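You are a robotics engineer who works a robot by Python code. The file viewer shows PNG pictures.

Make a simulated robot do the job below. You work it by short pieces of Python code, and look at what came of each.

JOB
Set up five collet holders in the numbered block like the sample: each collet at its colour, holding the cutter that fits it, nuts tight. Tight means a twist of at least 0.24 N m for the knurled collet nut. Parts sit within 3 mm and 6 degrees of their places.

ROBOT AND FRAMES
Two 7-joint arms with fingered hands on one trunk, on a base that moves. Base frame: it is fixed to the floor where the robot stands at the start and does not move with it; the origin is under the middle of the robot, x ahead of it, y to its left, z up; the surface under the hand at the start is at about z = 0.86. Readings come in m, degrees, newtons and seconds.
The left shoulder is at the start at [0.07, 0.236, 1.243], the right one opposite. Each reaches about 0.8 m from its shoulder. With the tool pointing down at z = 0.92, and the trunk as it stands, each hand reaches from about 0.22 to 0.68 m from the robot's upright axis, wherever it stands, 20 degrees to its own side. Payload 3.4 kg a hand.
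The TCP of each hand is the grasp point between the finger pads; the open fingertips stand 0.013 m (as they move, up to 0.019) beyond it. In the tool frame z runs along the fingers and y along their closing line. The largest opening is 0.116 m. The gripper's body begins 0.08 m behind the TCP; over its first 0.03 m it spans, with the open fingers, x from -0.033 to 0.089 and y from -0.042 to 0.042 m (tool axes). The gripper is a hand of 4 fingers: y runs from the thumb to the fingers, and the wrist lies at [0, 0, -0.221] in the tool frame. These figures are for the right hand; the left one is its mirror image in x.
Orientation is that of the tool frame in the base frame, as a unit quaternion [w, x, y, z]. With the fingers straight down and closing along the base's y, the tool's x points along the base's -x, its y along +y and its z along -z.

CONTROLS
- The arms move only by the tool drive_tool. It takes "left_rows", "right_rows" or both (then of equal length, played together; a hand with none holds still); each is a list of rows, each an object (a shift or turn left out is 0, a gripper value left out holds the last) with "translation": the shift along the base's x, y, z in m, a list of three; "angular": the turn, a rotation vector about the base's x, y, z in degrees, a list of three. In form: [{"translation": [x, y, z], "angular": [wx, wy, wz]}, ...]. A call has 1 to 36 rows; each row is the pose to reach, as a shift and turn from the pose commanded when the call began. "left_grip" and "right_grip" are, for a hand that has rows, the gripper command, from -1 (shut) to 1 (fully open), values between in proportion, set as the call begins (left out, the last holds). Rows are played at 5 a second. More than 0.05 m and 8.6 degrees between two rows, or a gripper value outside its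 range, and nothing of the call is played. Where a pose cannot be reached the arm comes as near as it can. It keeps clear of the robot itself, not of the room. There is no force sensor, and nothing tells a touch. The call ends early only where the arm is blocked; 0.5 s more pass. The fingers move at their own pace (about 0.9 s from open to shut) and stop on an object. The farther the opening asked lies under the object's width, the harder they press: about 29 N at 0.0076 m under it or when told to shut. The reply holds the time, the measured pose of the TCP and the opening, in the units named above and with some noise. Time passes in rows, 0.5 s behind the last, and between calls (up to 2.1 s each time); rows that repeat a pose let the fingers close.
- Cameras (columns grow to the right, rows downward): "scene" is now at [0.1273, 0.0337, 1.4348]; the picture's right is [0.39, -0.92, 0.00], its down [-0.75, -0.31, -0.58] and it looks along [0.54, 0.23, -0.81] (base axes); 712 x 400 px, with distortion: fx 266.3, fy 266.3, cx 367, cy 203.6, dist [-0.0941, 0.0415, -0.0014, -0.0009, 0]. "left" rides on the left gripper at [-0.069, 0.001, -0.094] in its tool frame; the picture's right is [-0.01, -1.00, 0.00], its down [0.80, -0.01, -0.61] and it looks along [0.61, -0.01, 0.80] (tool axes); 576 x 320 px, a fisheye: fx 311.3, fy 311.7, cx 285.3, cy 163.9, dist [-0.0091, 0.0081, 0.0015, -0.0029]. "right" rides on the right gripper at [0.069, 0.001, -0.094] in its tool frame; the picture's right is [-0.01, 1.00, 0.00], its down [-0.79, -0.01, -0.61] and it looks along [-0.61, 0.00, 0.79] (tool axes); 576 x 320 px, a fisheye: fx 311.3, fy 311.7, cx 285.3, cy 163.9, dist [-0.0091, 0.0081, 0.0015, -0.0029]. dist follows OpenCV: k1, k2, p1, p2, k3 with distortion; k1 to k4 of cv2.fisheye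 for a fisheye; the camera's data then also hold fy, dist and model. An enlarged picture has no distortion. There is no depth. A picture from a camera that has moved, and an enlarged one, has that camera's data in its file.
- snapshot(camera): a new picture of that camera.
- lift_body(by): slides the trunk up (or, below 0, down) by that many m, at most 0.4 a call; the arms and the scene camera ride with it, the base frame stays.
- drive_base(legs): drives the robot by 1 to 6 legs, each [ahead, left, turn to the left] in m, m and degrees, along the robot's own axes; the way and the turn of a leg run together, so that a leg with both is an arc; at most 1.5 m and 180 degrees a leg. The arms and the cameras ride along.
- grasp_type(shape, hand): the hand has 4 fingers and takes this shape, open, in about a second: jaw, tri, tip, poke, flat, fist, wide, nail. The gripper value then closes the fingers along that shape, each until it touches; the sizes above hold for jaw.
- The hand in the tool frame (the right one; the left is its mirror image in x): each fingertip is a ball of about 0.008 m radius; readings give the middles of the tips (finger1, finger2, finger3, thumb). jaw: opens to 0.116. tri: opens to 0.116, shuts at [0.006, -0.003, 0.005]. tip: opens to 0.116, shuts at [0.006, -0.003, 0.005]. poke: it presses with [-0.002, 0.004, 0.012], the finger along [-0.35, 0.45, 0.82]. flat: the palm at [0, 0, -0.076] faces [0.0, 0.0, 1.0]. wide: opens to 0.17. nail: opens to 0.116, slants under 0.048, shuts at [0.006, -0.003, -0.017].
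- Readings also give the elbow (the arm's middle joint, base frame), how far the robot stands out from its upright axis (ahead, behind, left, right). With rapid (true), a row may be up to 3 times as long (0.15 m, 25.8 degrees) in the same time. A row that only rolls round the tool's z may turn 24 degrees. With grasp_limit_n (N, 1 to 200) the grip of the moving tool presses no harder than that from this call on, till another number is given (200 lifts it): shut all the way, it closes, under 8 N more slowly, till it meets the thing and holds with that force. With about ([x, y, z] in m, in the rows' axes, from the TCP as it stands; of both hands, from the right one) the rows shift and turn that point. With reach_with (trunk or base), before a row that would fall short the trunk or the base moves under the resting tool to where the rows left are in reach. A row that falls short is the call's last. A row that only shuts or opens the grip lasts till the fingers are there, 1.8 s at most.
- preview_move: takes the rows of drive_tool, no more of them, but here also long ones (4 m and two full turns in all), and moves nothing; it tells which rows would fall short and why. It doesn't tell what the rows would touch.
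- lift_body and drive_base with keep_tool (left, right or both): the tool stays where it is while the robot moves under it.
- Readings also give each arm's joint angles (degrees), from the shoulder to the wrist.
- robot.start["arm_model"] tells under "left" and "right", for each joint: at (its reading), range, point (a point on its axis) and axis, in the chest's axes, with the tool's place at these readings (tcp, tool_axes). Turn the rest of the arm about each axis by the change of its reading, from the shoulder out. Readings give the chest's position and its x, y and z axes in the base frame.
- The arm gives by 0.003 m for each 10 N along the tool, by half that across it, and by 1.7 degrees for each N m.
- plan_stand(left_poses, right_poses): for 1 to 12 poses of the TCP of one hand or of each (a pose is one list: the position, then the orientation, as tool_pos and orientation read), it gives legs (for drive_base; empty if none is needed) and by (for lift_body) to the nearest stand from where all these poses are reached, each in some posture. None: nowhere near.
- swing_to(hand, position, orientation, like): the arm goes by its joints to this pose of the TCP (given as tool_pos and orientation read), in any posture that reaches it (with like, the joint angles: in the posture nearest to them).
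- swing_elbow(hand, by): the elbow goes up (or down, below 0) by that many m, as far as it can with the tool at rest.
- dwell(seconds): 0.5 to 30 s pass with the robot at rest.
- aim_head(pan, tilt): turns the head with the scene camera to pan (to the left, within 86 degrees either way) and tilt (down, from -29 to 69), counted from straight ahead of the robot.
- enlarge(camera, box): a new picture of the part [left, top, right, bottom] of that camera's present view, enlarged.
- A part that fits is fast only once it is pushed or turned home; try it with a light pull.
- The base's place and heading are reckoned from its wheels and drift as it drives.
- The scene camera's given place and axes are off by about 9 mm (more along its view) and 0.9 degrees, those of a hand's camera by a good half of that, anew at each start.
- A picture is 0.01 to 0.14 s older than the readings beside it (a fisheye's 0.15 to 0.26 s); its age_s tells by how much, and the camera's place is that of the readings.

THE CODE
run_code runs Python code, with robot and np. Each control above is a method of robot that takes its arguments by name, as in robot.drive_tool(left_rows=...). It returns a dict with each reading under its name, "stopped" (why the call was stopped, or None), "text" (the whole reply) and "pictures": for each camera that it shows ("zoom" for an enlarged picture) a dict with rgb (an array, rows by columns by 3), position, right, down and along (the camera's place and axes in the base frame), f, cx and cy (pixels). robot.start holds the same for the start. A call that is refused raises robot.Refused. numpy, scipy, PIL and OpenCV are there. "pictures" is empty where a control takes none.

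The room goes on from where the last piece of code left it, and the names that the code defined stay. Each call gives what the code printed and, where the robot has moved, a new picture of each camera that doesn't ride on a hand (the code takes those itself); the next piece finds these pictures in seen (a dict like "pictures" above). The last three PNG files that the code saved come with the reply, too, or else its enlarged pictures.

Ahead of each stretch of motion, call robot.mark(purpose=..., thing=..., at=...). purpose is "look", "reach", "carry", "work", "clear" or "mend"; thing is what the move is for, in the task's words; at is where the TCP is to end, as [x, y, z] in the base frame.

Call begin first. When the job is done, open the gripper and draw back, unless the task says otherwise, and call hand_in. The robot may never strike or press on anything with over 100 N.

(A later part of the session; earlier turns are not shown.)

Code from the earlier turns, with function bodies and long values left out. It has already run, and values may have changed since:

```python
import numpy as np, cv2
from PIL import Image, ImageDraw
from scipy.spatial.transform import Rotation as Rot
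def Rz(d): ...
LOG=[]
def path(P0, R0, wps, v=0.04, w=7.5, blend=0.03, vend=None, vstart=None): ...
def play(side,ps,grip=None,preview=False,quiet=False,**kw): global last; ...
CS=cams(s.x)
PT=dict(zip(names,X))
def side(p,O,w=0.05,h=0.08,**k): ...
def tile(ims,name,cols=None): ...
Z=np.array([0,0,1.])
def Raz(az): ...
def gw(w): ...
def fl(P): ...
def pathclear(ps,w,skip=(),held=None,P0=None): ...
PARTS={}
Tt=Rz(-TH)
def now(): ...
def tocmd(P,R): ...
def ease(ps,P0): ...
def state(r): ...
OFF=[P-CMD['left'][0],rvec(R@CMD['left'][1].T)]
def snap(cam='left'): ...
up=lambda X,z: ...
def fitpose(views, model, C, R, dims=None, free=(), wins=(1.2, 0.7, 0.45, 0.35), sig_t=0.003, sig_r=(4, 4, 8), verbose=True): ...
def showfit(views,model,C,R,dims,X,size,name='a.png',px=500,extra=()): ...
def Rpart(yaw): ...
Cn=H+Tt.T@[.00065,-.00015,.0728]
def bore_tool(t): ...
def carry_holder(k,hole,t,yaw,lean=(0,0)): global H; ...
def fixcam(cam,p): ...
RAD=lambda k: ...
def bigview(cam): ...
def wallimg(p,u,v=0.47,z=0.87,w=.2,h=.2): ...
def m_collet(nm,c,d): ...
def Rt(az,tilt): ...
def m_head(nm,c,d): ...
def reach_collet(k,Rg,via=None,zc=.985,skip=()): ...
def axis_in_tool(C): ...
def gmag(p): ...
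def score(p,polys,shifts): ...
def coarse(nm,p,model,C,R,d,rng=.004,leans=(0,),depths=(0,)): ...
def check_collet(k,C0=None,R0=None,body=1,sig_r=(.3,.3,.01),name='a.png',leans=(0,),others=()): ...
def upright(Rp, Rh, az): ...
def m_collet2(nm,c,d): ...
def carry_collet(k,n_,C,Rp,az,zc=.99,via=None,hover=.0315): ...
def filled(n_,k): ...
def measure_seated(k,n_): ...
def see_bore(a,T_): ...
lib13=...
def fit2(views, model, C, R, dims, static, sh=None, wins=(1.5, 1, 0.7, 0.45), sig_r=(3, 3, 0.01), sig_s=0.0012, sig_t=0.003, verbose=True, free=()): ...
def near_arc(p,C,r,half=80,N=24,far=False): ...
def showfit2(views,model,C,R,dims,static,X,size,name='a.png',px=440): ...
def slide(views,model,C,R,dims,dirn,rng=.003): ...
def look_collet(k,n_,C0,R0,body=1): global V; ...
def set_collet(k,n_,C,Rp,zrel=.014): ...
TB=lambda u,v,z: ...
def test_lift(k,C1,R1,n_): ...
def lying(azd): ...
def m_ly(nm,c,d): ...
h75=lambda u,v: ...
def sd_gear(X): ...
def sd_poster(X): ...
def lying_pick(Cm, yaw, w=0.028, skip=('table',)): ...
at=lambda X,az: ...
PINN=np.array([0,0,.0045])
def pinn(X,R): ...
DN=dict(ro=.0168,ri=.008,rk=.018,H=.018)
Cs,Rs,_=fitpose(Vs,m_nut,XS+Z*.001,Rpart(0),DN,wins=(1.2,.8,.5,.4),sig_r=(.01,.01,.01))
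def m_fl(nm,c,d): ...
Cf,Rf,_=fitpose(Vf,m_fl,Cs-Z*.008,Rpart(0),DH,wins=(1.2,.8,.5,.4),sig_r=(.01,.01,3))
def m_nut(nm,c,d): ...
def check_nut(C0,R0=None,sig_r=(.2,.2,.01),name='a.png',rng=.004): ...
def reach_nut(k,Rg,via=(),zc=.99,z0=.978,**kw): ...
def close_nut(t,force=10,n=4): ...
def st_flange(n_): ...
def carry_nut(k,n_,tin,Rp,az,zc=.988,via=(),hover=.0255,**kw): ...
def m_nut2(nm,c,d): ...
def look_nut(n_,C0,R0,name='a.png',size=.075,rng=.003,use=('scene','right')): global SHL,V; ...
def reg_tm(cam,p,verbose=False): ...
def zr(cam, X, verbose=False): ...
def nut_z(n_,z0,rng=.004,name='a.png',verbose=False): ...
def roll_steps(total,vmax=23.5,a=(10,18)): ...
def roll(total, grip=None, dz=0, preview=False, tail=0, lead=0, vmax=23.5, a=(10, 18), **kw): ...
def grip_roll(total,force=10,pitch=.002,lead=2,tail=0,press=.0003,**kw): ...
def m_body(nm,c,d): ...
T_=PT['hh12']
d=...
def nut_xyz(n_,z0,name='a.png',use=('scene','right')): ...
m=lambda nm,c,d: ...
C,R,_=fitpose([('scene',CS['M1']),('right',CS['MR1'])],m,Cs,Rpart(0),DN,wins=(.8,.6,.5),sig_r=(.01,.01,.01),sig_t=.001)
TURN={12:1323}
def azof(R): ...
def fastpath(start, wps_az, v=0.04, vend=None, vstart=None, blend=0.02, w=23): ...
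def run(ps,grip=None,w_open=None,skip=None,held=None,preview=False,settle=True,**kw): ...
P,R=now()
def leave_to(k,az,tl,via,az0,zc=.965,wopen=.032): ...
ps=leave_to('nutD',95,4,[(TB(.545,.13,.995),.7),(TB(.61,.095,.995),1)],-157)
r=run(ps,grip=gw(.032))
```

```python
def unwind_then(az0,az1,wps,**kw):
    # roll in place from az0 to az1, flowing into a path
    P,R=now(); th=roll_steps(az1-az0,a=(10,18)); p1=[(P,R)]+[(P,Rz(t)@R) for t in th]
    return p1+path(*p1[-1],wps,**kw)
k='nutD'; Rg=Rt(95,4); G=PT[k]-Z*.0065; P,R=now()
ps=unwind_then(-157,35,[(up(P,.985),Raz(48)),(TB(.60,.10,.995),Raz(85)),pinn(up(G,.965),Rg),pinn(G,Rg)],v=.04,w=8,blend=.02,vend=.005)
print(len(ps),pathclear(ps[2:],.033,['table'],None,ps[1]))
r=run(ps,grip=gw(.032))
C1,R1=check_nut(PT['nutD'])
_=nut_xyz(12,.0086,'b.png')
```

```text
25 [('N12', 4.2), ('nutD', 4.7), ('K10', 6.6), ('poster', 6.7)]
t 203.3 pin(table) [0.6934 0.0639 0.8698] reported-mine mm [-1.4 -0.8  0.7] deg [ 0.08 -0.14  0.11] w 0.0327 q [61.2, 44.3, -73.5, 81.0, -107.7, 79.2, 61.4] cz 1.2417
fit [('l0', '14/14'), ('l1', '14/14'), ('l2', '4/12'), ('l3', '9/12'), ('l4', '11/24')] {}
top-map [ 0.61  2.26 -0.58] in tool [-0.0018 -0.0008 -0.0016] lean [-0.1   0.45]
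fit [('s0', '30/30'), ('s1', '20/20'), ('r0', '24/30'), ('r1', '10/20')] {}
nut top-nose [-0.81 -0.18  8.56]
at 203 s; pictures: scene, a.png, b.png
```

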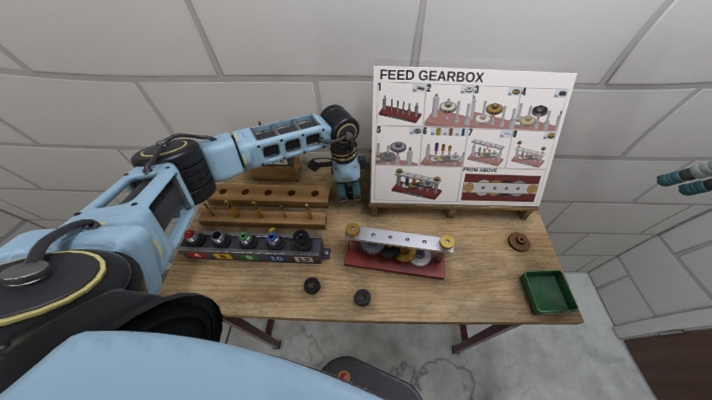

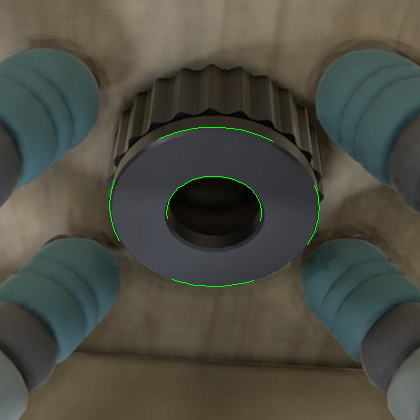

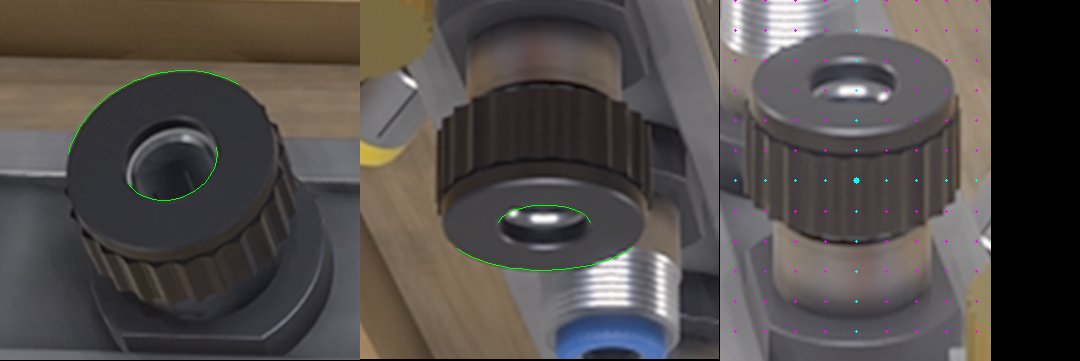

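```python
t=axis_in_tool(C1); print(t); r=close_nut(t); C1,R1=check_nut(C1,sig_r=(2,2,.01)); P,R=now(); print('nut axis in tool',R.T@R1[:,2])
```

```text
[-0.0022 -0.0008  0.0045]
closed t 204.8 0.0129 [[-0.0189, 0.014, 0.0042], [0.0194, 0.0119, 0.0031], [0.0194, -0.0138, 0.004], [-0.0187, -0.0133, 0.0048]]
fit [('l0', '13/14'), ('l1', '14/14'), ('l2', '10/12'), ('l3', '5/12'), ('l4', '11/24')] {}
top-map [-0.38  1.71  1.63] in tool [-0.0012  0.0002 -0.0033] lean [0.19 0.46]
nut axis in tool [ 0.0621 -0.0041 -0.9981]
at 205 s; pictures: scene, a.png
```

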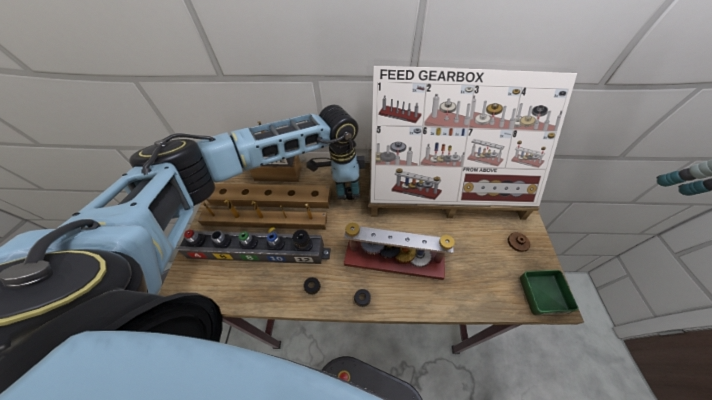

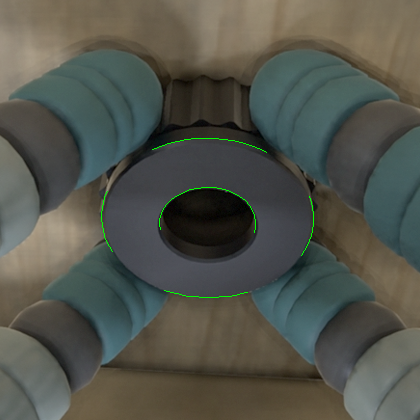

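```python
P,R=now(); tin=np.array([-.0009,.0002,-.0031])
C1,R1=carry_nut('nutD',10,tin,Rpart(0),186,zc=.96,via=[(TB(.62,.115,.992),125)],hover=.0262)
```

```text
clear [('K10', 3.3), ('Hhole10', 7.5), ('poster', 9.0), ('N12', 20.5)]
t 208.8 pin(table) [0.4956 0.2013 0.9541] reported-mine mm [ 0.1  0.  -0.6] deg [ 0.01 -0.24  0.11] w 0.0127 q [53.1, 98.0, -69.7, 142.2, -104.1, 75.0, 165.1] cz 1.2441
left alone [ 0.52  0.07 25.74] with others [ 0.63  0.34 26.1 ]
fit l0:9/14 l1:9/14 l2:5/12 l3:7/12 l4:24/24 ls0:12/20 ls1:15/24 s0:8/30 s1:16/20 s2:3/12 r0:12/30 r1:13/20 r2:5/12 rs0:0/8 rs1:8/8 | shifts [[0.19, 1.05, -0.1], [0.07, 0.37, 0.21], [0.4, -0.2, -0.34]] {}
top-H [ 0.78  1.15 25.56] end-H [0.91 0.92 7.56] lean(u,v) deg [-0.43  0.75] yaw 91.0
  in tool [-0.0003  0.0002 -0.0025]
at 209 s; pictures: scene, a.png
```

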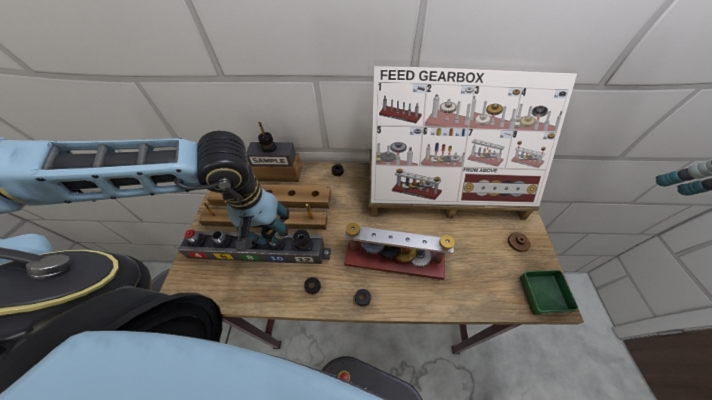

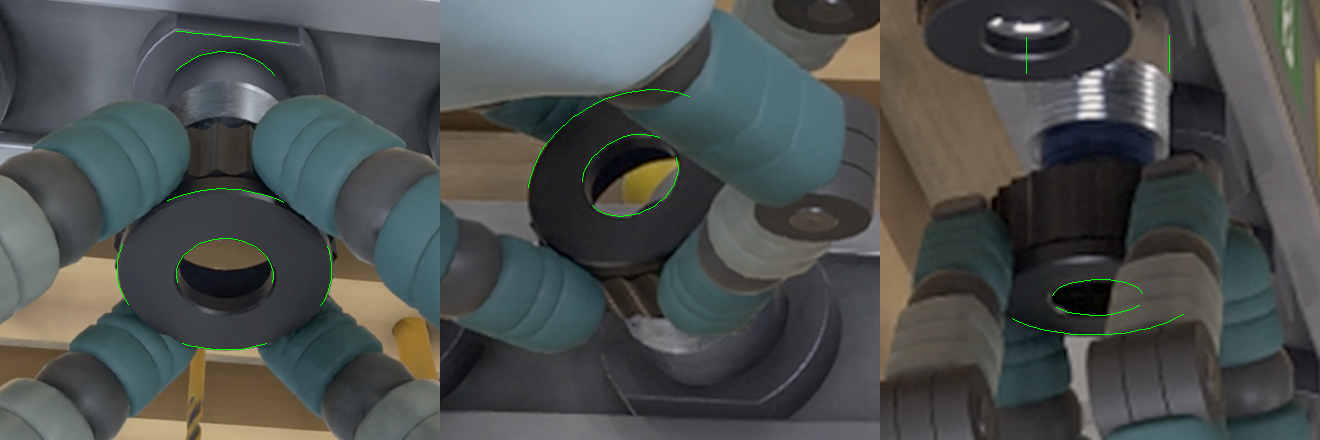

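```python
import inspect
print(now())
print(PARTS.keys())
print(PT)
```

```text
(array([0.4021, 0.3792, 0.9604]), array([[ 0.8831,  0.4652,  0.0618],
       [ 0.464 , -0.8852,  0.0324],
       [ 0.0698,  0.    , -0.9976]]))
dict_keys(['nutA', 'nutB', 'nutC', 'c4', 'c6', 'c8', 'c10', 'c12', 'Hhole4', 'Hhole6', 'Hhole8', 'Hhole10', 'Hhole12', 'K12', 'K8', 'K10', 'yellow', 'K4', 'N12'])
{'blue': array([0.4301, 0.0199, 0.8894]), 'gb1': array([0.4868, 0.1747, 0.9533]), 'gb2': array([0.4958, 0.1398, 0.9533]), 'gb3': array([0.5048, 0.1046, 0.9533]), 'gb4': array([0.5136, 0.0698, 0.9533]), 'green': array([0.5752, 0.6635, 0.8893]), 'h1': array([0.4809, 0.6171, 0.9357]), 'h2': array([0.5046, 0.5576, 0.9357]), 'h3': array([0.5283, 0.4981, 0.9356]), 'h4': array([0.5521, 0.4385, 0.9357]), 'h5': array([0.5758, 0.3789, 0.9357]), 'hole10': array([0.4013, 0.3786, 0.9034]), 'hole12': array([0.425 , 0.319 , 0.9034]), 'hole4': array([0.3302, 0.5572, 0.9034]), 'hole6': array([0.3539, 0.4977, 0.9034]), 'hole8': array([0.3776, 0.4381, 0.9034]), 'nutA': array([0.3582, 0.2661, 0.8781]), 'nutB': array([0.3786, 0.1532, 0.8781]), 'nutC': array([0.6923, 0.3731, 0.8781]), 'nutD': array([0.6292, 0.2994, 0.8781]), 'nutE': array([0.5614, 0.2615, 0.8781]), 'red': array([ 0.4555, -0.0476,  0.8896]), 'scr1': array([0.5279, 0.3266, 0.8853]), 'scr2': array([0.6079, 0.3584, 0.8894]), 'scr3': array([0.3877, 0.6137, 0.8853]), 'scr4': array([0.449 , 0.6379, 0.8895]), 'tabFL': array([0.1655, 0.5664, 0.8599]), 'white': array([0.6502, 0.4233, 0.8895]), 'yellow': array([ 0.5181, -0.0566,  0.8898]), 'blkFLtop': array([0.5689, 0.5778, 0.9638]), 'blkFRtop': array([0.6029, 0.4369, 0.9844]), 'blkBRtop': array([0.6597, 0.4859, 0.9638]), 'woodFLtop': array([0.5641, 0.5819, 0.9219]), 'woodFRtop': array([0.6129, 0.46  , 0.9229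]), 'woodBRbot': array([0.6651, 0.4822, 0.8636]), 'sampletip': array([0.6144, 0.5317, 1.0499]), 'samplenut': array([0.6147, 0.5322, 1.0055]), 'postBL': array([0.5812, 0.22  , 0.9286]), 'ledgeFL': array([0.5778, 0.2234, 0.925 ]), 'gbn': array([0.476 , 0.2173, 0.9673]), 'gbm': array([0.5243, 0.0272, 0.9684]), 'gbbaseFL': array([0.4314, 0.2223, 0.8766]), 'c6': array([0.4103, 0.589 , 0.9376]), 'c12': array([0.4332, 0.5299, 0.9498]), 'c10': array([0.4576, 0.4697, 0.946 ]), 'c4': array([0.4815, 0.4107, 0.934 ]), 'c8': array([0.5055, 0.3514, 0.9424]), 'tabBL': array([0.5916, 0.7359, 0.8616]), 'hh4': array([0.3304, 0.5571, 0.9371]), 'hh6': array([0.3542, 0.4979, 0.9371]), 'hh8': array([0.3778, 0.4382, 0.9372]), 'hh10': array([0.4012, 0.3785, 0.9373]), 'hh12': array([0.4253, 0.3192, 0.9373])}
at 209 s; pictures: none, as the robot has not moved
```

```python
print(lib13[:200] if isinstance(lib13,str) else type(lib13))
print(Tt@(C1-PT['hh10'])*1000, np.degrees((Tt@R1[:,2])[:2]))
C1b,R1b=look_nut(10,C1,R1,name='a.png')
P,R=now(); print(Tt@P, azof(R), (C1b-P)@R)
sc_=snap('scene'); Image.fromarray(np.asarray(sc_['rgb'])).resize((1424,800)).save('b.png')
```

```text
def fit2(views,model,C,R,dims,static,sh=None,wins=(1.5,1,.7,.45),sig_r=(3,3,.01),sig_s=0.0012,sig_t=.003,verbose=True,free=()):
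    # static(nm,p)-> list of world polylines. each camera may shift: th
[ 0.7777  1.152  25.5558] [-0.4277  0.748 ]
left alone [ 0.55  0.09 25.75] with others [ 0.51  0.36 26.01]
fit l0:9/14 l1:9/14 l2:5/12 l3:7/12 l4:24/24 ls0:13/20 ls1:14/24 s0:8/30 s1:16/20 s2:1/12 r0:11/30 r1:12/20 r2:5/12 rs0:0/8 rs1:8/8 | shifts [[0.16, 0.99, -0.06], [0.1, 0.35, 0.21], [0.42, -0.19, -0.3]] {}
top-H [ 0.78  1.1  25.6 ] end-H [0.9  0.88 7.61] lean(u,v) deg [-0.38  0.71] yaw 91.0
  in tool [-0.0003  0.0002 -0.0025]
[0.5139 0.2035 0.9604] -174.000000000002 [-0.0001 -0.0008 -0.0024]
at 209 s; pictures: a.png, b.png
```

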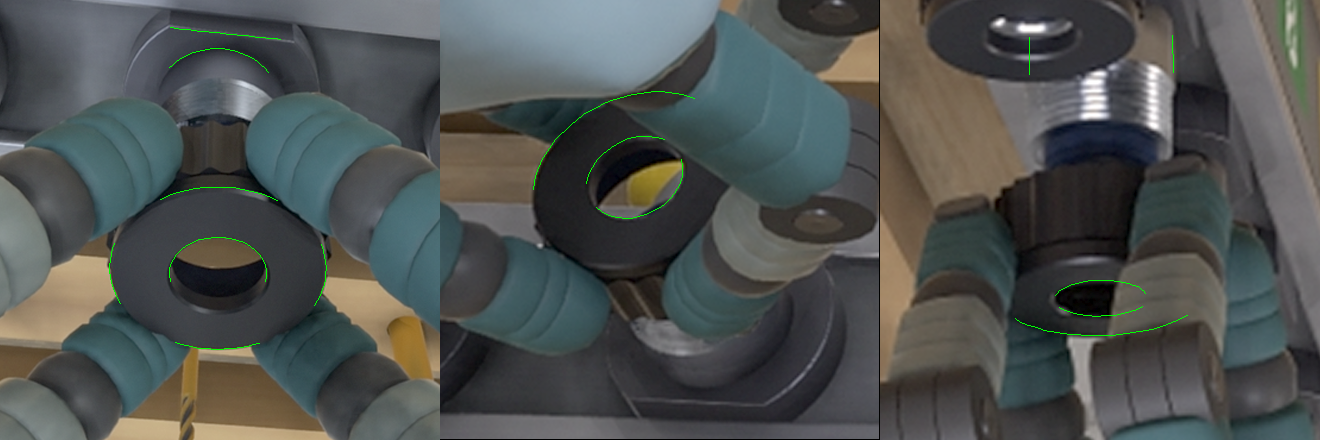

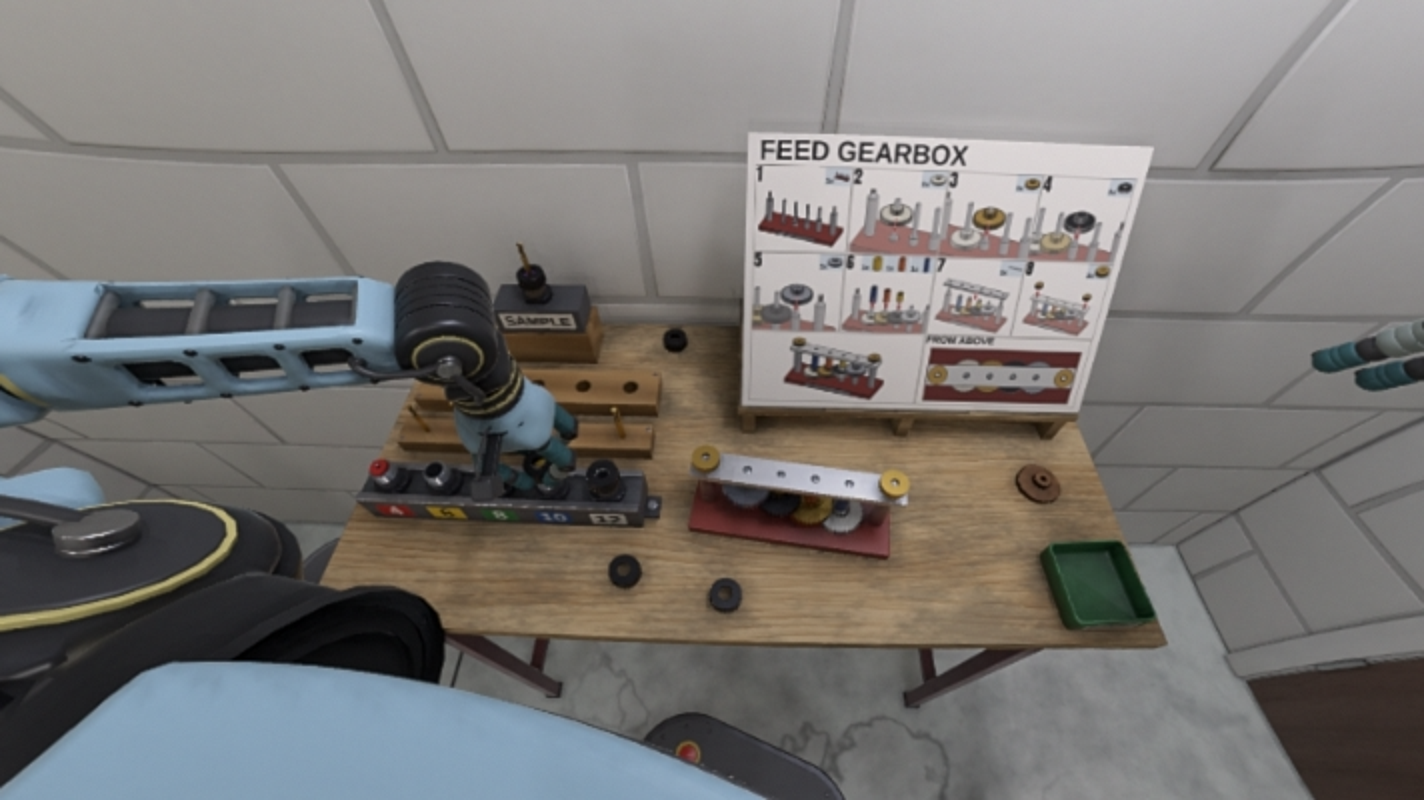

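```python
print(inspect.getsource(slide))
T_=PT['hh10']; Cn=T_+Tt.T@np.array([.0007,.0008,.0257]); P,R=now()
d=T_+Z*.0135-Cn; 
robot.mark(purpose='carry',thing='collet nut',at=fl(P+d))
lat=np.r_[d[:2],0]
ps=[(P+lat*f+Z*z,R) for f,z in ((.7,-.001),(1,-.003),(1,-.0055),(1,-.008),(1,-.0105),(1,d[2]))]
r=run(ps,settle=False)
C1,R1=look_nut(10,T_+Z*.014,R1b,name='a.png')
```

```text
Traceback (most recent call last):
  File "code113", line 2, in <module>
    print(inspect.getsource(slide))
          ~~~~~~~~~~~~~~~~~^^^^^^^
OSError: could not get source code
at 209 s; pictures: none, as the robot has not moved
```

```python
T_=PT['hh10']; Cn=T_+Tt.T@np.array([.0007,.0008,.0257]); P,R=now()
d=T_+Z*.0135-Cn; 
robot.mark(purpose='carry',thing='collet nut',at=fl(P+d))
lat=np.r_[d[:2],0]
ps=[(P+lat*f+Z*z,R) for f,z in ((.7,-.001),(1,-.003),(1,-.0055),(1,-.008),(1,-.0105),(1,d[2]))]
r=run(ps,settle=False)
C1,R1=look_nut(10,T_+Z*.014,R1b,name='a.png')
```

```text
t 210.7 pin(table) [0.4949 0.2005 0.9419] reported-mine mm [-1.3 -0.7  0.6] deg [ 0.17 -0.31  0.15] w 0.0127 q [51.8, 97.0, -70.7, 141.8, -106.5, 74.0, 166.1] cz 1.2419
left alone [-0.35 -1.08 14.31] with others [-0.62 -0.88 16.03]
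fit l0:9/14 l1:8/14 l2:11/12 l3:6/12 l4:22/24 ls0:13/20 ls1:12/24 s0:15/30 s1:19/20 s2:8/12 r0:15/30 r1:10/20 r2:1/12 rs0:0/8 rs1:8/8 | shifts [[-0.6, 0.49, 1.46], [-0.67, 0.51, -0.14], [-0.01, -0.04, -0.17]] {}
top-H [-1.14 -0.62 16.02] end-H [-0.83  0.16 -1.96] lean(u,v) deg [-1.   -2.48] yaw 91.05
  in tool [-0.0007  0.0005 -0.0036]
at 211 s; pictures: scene, a.png
```

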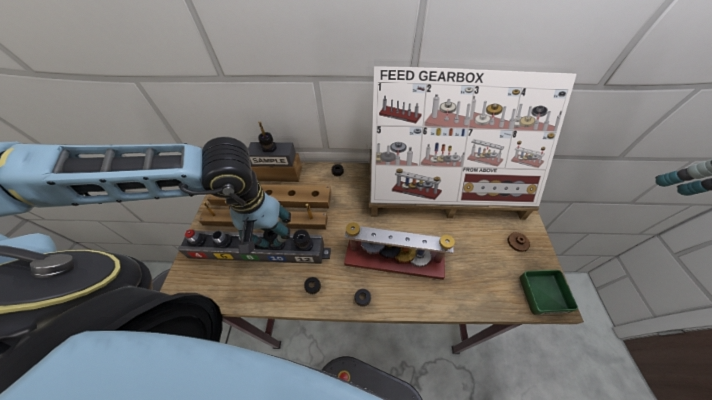

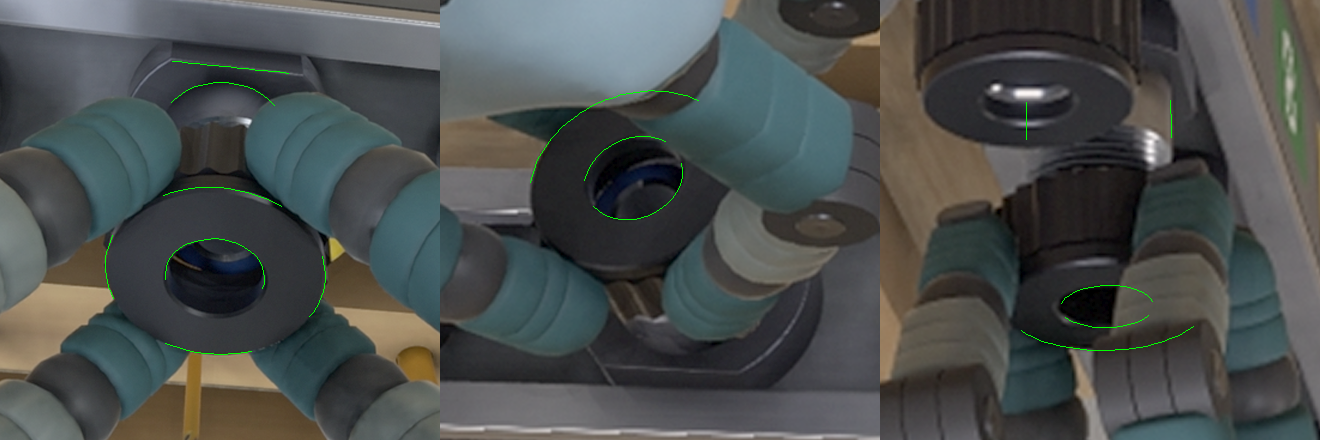

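```python
for z0 in (.014,.016): print(nut_xyz(10,z0,name='a.png'))
P,R=now(); print(Tt@(P-PT['hh10'])*1000)
```

```text
fit [('s0', '3/30'), ('s1', '20/20'), ('r0', '13/30'), ('r1', '9/20')] {}
nut top-nose [ 1.37  0.52 11.41]
[0.0011 0.001  0.0114]
fit [('s0', '9/30'), ('s1', '8/20'), ('r0', '16/30'), ('r1', '0/20')] {}
nut top-nose [-1.49 -0.73 17.34]
[-0.0011 -0.0012  0.0173]
[ 0.387  -0.4846 10.9703]
at 211 s; pictures: a.png
```

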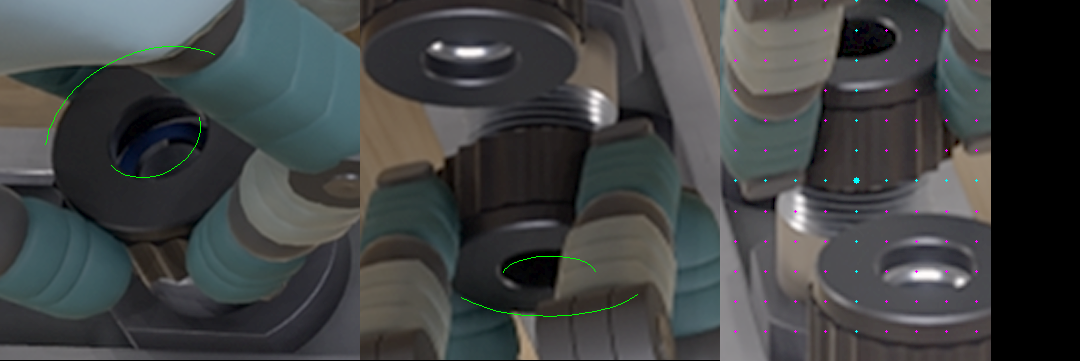

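```python
print(PINN, OFF, TURN)
T_=PT['hh10']; P,R=now()
robot.mark(purpose='reach',thing='collet nut',at=fl(T_+Z*.0115))
Pn=T_+Z*.0115; Rn=Raz(186)
ps=[(P,R),(P,R),((P+Pn)/2,Rot.from_matrix([R,Rn]).mean().as_matrix()),(Pn,Rn)]
r=run(ps,grip=gw(.027),settle=False)
C1,R1=look_nut(10,T_+Z*.014,Rpart(0),name='a.png'); nut_xyz(10,.014,name='b.png')
```

```text
[0.     0.     0.0045] [array([-0.0008, -0.0007,  0.0014]), array([ 0.075 ,  0.2352, -0.2526])] {12: 1323}
t 212.6 pin(table) [0.4942 0.2009 0.9438] reported-mine mm [ 0.5 -0.7 -0.3] deg [-0.21 -0.09  0.08] w 0.0297 q [52.1, 95.9, -70.1, 138.5, -101.1, 75.1, 162.4] cz 1.2418
left alone [-0.36 -0.65 14.48] with others [-0.34 -0.13 13.81]
fit l0:14/14 l1:13/14 l2:7/12 l3:6/12 l4:22/24 ls0:14/20 ls1:17/24 s0:12/30 s1:18/20 s2:4/12 r0:12/30 r1:9/20 r2:5/12 rs0:0/8 rs1:8/8 | shifts [[0.08, 0.57, -0.79], [-0.14, 0.19, -0.04], [0.51, -0.08, -0.05]] {}
top-H [-0.29 -0.08 13.71] end-H [-0.55 -0.02 -4.28] lean(u,v) deg [ 0.82 -0.19] yaw 0.0
  in tool [-0.0004  0.0006 -0.003 ]
fit [('s0', '11/30'), ('s1', '20/20'), ('r0', '11/30'), ('r1', '12/20')] {}
nut top-nose [-0.39 -0.61 14.1 ]
at 213 s; pictures: scene, a.png, b.png
```

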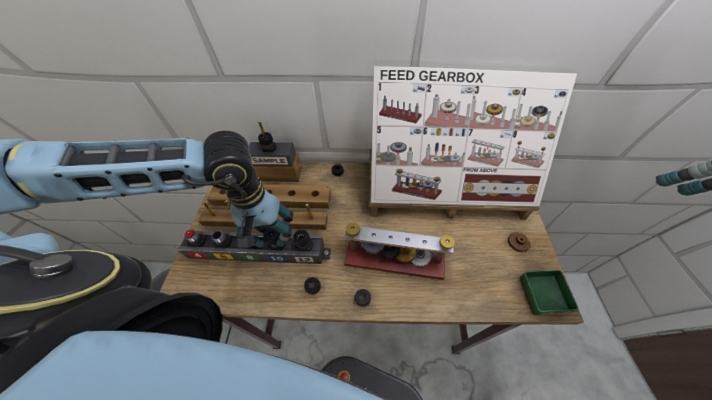

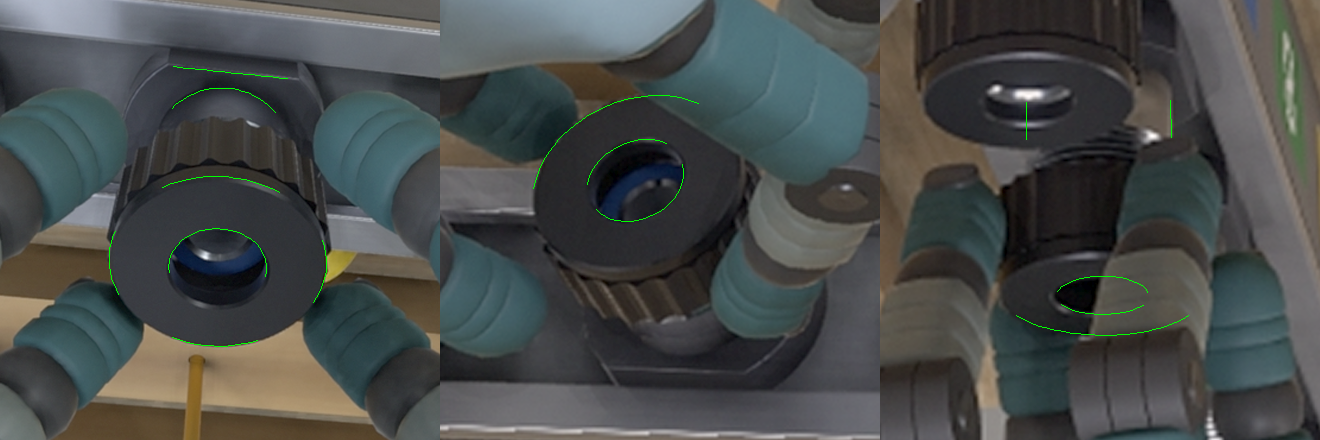

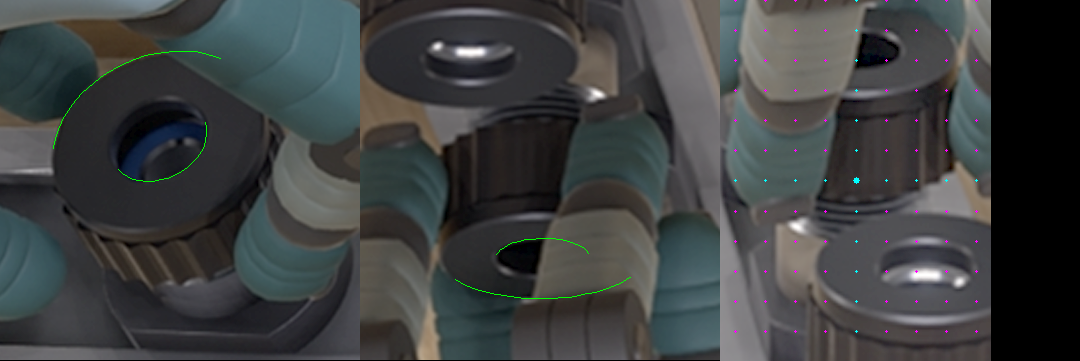

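```python
P,R=now()
for w_ in (.013,.030):
    print(pathclear([(P-Z*.006,Raz(a_)) for a_ in range(186,-146,-10)],w_,['Hhole10','K10']))
robot.mark(purpose='work',thing='collet nut',at=fl(P-Z*.006))
r=grip_roll(330,pitch=.0015,press=.001,lead=3,tail=1)
r=roll(-330,grip=gw(.027),lead=1,tail=1,dz=.0008)
TURN[10]=330
print(Tt@(now()[0]-PT['hh10'])*1000)
C1,R1=look_nut(10,T_+Z*.0127,Rpart(0),name='a.png'); nut_xyz(10,.0127,name='b.png')
```

```text
[('N12', 4.0), ('K12', 12.9), ('K8', 13.0), ('Hhole8', 13.5)]
[('N12', -0.3), ('K12', 8.4), ('K8', 8.5), ('Hhole8', 9.0)]
t 217.9 pin(table) [0.4978 0.1919 0.9414] reported-mine mm [ 1.1 -0.5 -0.1] deg [-0.5  -0.42 -0.35] w 0.0119 q [41.4, 96.7, -59.8, 138.7, -100.8, 73.5, -167.5] cz 1.2402
t 222.6 pin(table) [0.4942 0.2009 0.9422] reported-mine mm [-0.1  1.3 -0.7] deg [-0.02 -0.34  0.03] w 0.0277 q [40.7, 96.7, -58.5, 138.9, -100.3, 74.3, 162.9] cz 1.2384
[0.    0.    9.925]
left alone [ 0.55 -0.53 12.74] with others [-0.2   0.04 12.57]
fit l0:14/14 l1:13/14 l2:8/12 l3:7/12 l4:15/24 ls0:20/20 ls1:10/24 s0:12/30 s1:18/20 s2:3/12 r0:12/30 r1:7/20 r2:8/12 rs0:0/8 rs1:7/8 | shifts [[-0.65, 0.59, -0.71], [-0.3, 0.11, -0.12], [0.6, -0.13, -0.09]] {}
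top-H [-0.22  0.06 12.19] end-H [-0.3  -0.1  -5.81] lean(u,v) deg [0.24 0.51] yaw -0.0
  in tool [ 0.0004  0.0006 -0.003 ]
fit [('s0', '12/30'), ('s1', '20/20'), ('r0', '3/30'), ('r1', '13/20')] {}
nut top-nose [-0.45 -0.45 12.82]
at 223 s; pictures: scene, a.png, b.png
```

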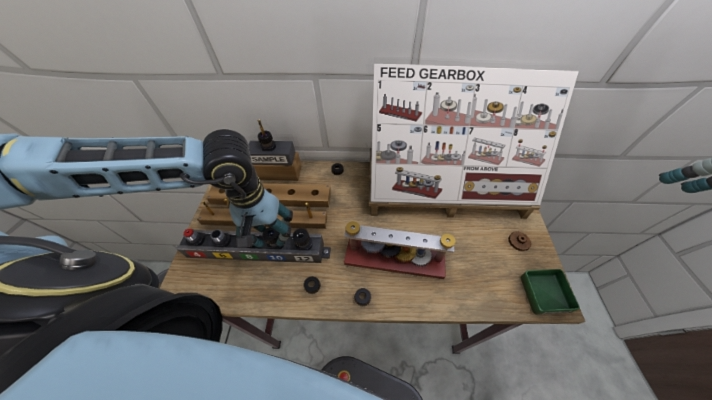

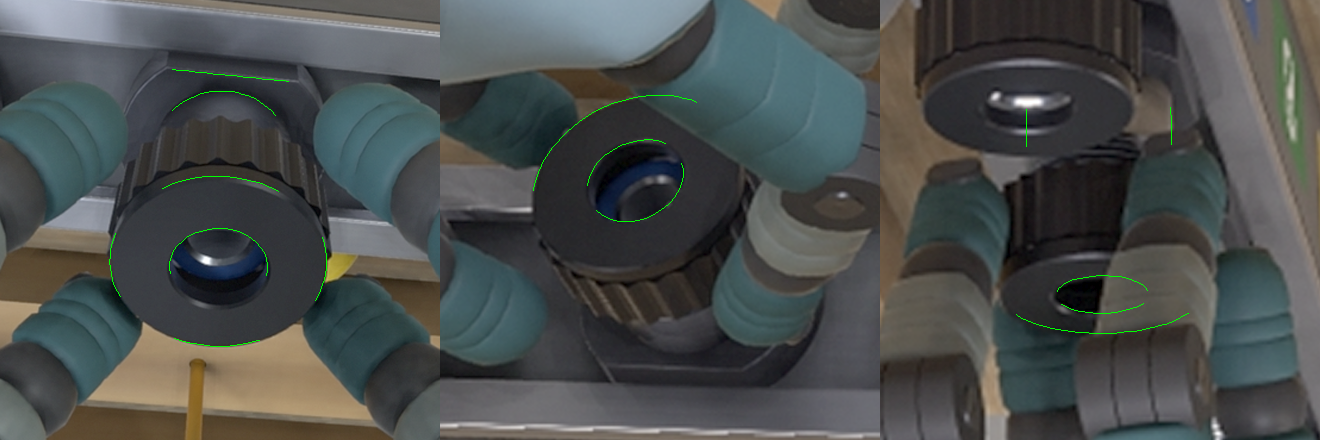

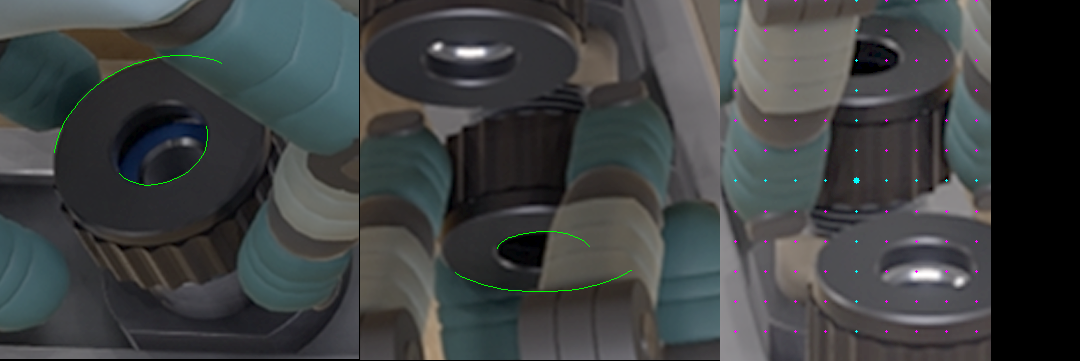

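```python
P,R=now()
for z_ in (.009,.0075):
  for w_ in (.013,.024):
    print(z_,w_,pathclear([(T_+Z*z_,Raz(a_)) for a_ in range(186,-146,-10)],w_,['Hhole10','K10']))
for i in range(2):
    r=grip_roll(330,pitch=.0015)
    r=roll(-330,grip=gw(.023),lead=1,tail=1,dz=.0007); TURN[10]+=330
print(Tt@(now()[0]-PT['hh10'])*1000, TURN)
C1,R1=look_nut(10,T_+Z*.0099,Rpart(0),name='a.png'); nut_xyz(10,.0099,name='b.png')
```

```text
0.009 0.013 [('N12', 6.0), ('K12', 15.0), ('K8', 15.1), ('Hhole8', 15.9)]
0.009 0.024 [('N12', 3.5), ('K12', 12.2), ('K8', 12.3), ('Hhole8', 12.8)]
0.0075 0.013 [('N12', 5.1), ('K12', 14.2), ('K8', 14.2), ('Hhole8', 14.8)]
0.0075 0.024 [('N12', 2.4), ('K12', 11.2), ('K8', 11.3), ('Hhole8', 11.9)]
t 227.5 pin(table) [0.4978 0.1919 0.9405] reported-mine mm [-0.8 -1.9 -1.5] deg [-0.15 -0.09  0.2 ] w 0.0109 q [37.4, 96.3, -56.4, 138.4, -101.0, 73.4, -166.8] cz 1.2419
t 232.2 pin(table) [0.4942 0.2009 0.9412] reported-mine mm [-0.8  0.7 -2. ] deg [ 0.08 -0.34  0.11] w 0.0233 q [38.7, 96.3, -57.3, 138.6, -101.0, 74.0, 163.1] cz 1.2401
t 237.1 pin(table) [0.4978 0.1919 0.9395] reported-mine mm [-0.2  0.2 -0.3] deg [-0.29  0.    0.28] w 0.0086 q [38.8, 96.5, -57.9, 138.4, -100.9, 73.3, -167.1] cz 1.2399
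t 241.8 pin(table) [0.4942 0.2009 0.9402] reported-mine mm [-1.5 -0.5 -1.3] deg [0.05 0.04 0.17] w 0.0218 q [41.1, 96.1, -59.7, 138.4, -100.9, 74.2, 163.0] cz 1.2397
[0.    0.    7.975] {12: 1323, 10: 990}
left alone [ 0.68  0.05 10.8 ] with others [0.21 0.58 9.68]
fit l0:14/14 l1:11/14 l2:6/12 l3:3/12 l4:12/24 ls0:10/20 ls1:12/24 s0:10/30 s1:12/20 s2:8/12 r0:8/30 r1:14/20 r2:9/12 rs0:6/8 rs1:0/8 | shifts [[-0.98, 0.46, -1.16], [-0.38, 0.17, -0.17], [-0.14, 0.08, 0.09]] {}
top-H [-0.48  0.5   9.91] end-H [-0.6   0.13 -8.09] lean(u,v) deg [0.37 1.18] yaw -0.0
  in tool [ 0.0005  0.     -0.0031]
fit [('s0', '9/30'), ('s1', '15/20'), ('r0', '2/30'), ('r1', '9/20')] {}
nut top-nose [-0.18  0.14 10.05]
at 242 s; pictures: scene, a.png, b.png
```

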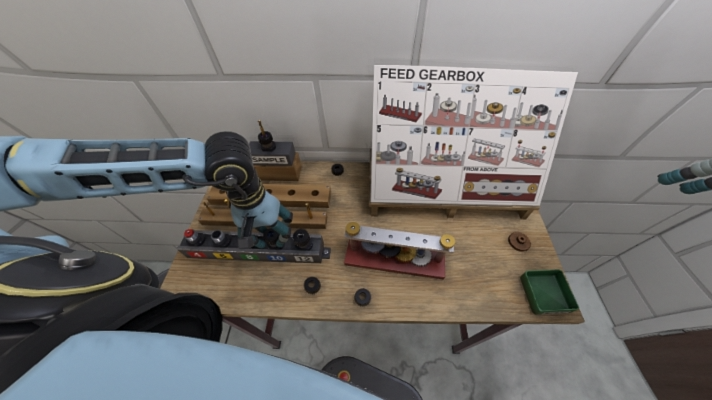

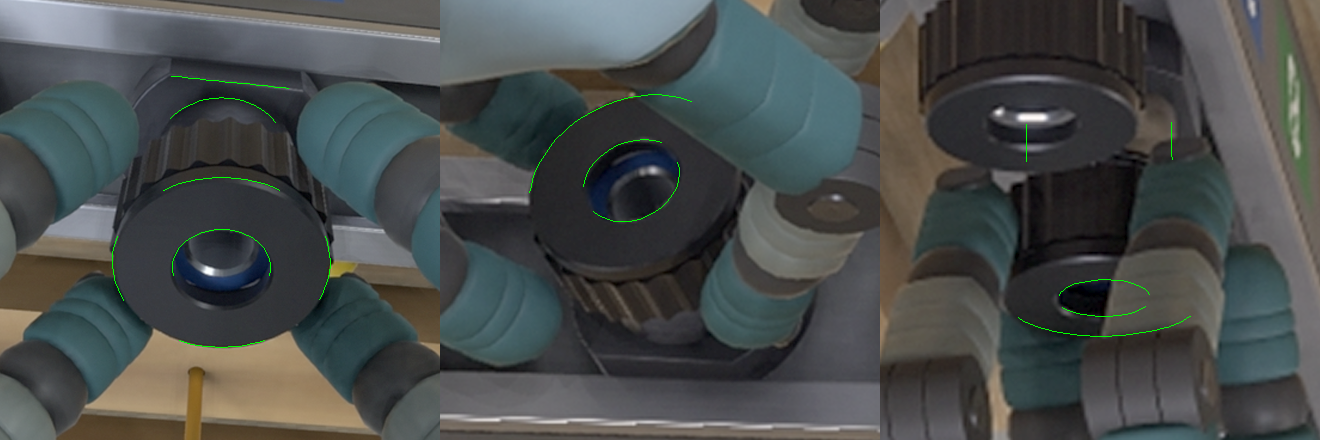

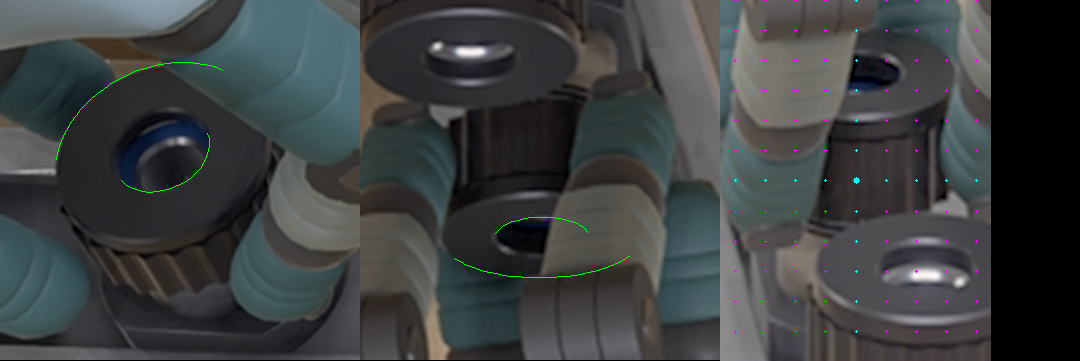

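```python
r=grip_roll(333,pitch=.0015); TURN[10]+=333
PARTS['N10']=[(PT['hh10']+Z*.0087,.018)]
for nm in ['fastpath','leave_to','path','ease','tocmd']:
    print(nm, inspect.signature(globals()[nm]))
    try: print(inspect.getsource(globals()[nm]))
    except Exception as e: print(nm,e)
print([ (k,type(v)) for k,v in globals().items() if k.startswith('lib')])
print(LOG[-1] if len(LOG) else None)
Image.new('RGB',(8,8)).save('a.png')
```

```text
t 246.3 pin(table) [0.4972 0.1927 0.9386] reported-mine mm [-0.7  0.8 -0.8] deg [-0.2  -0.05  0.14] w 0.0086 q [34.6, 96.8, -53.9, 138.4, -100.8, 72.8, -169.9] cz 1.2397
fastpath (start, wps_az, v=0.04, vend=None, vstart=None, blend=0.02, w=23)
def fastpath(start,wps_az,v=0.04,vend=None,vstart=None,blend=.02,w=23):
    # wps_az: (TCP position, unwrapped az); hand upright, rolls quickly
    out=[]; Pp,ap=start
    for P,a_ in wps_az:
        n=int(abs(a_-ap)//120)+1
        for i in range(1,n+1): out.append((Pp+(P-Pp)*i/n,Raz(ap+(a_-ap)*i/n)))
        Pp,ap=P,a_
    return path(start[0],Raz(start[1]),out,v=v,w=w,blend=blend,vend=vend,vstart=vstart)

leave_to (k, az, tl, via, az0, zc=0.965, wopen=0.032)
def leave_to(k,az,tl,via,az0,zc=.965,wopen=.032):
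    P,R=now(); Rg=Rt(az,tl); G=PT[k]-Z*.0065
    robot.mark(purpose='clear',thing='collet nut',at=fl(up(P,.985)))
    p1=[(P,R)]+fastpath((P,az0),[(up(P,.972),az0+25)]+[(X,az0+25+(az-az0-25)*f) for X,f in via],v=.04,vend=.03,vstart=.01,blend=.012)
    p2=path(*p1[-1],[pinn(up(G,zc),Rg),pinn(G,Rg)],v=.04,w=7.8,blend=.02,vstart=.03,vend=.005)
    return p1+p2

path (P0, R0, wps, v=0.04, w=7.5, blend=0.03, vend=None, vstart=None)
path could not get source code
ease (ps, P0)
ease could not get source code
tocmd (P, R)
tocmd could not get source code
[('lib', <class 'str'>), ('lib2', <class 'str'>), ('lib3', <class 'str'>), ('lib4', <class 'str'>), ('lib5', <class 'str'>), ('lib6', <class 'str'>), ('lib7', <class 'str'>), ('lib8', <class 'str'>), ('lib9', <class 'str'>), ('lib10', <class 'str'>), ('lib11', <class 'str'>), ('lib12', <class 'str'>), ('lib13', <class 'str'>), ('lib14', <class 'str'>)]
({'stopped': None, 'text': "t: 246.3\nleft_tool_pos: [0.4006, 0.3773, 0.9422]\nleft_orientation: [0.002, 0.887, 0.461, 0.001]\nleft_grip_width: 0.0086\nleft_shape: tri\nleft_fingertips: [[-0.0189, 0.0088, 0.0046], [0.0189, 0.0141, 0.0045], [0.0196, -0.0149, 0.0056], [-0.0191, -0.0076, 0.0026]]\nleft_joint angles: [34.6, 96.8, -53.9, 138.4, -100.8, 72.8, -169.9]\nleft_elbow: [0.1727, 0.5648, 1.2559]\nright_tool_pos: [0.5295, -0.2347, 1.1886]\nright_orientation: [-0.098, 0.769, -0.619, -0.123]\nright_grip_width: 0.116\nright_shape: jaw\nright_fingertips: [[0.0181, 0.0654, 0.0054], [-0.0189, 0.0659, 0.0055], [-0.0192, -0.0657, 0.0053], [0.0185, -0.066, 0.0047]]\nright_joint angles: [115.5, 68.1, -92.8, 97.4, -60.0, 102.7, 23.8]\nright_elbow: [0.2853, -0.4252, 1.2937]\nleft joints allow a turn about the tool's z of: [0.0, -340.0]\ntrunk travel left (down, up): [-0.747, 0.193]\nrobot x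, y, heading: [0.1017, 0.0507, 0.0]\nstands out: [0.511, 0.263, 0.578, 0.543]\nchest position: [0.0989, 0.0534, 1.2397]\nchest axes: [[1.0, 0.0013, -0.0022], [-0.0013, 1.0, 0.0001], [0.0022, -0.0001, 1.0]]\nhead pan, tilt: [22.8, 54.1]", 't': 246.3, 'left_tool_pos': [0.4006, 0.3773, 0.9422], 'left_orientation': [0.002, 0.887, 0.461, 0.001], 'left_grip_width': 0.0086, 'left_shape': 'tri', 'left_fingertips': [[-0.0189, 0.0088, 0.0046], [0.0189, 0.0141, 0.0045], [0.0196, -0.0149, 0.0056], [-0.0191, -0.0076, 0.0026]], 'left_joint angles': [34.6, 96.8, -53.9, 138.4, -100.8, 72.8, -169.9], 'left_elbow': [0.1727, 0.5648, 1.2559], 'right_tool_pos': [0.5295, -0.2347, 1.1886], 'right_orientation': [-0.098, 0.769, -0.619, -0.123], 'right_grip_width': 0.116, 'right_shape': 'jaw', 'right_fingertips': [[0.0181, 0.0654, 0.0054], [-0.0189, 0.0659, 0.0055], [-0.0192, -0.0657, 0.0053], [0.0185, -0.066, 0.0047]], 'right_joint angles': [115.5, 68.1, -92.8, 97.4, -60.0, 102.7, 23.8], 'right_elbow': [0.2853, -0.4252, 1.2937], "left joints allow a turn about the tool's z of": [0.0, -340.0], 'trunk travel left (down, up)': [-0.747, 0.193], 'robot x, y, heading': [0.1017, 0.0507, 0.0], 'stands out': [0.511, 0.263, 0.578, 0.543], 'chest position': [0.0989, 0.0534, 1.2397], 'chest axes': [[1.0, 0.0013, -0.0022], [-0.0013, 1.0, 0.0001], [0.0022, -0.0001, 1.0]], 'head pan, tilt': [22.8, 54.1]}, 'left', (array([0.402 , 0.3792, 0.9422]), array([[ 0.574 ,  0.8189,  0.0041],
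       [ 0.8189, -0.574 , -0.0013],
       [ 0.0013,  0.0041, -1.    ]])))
at 246 s; pictures: scene, a.png
```

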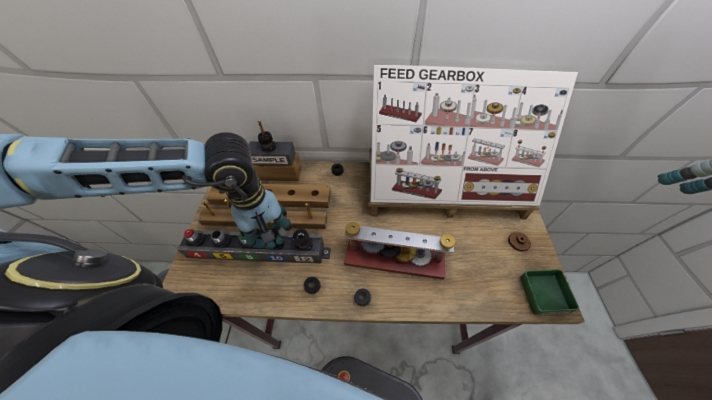

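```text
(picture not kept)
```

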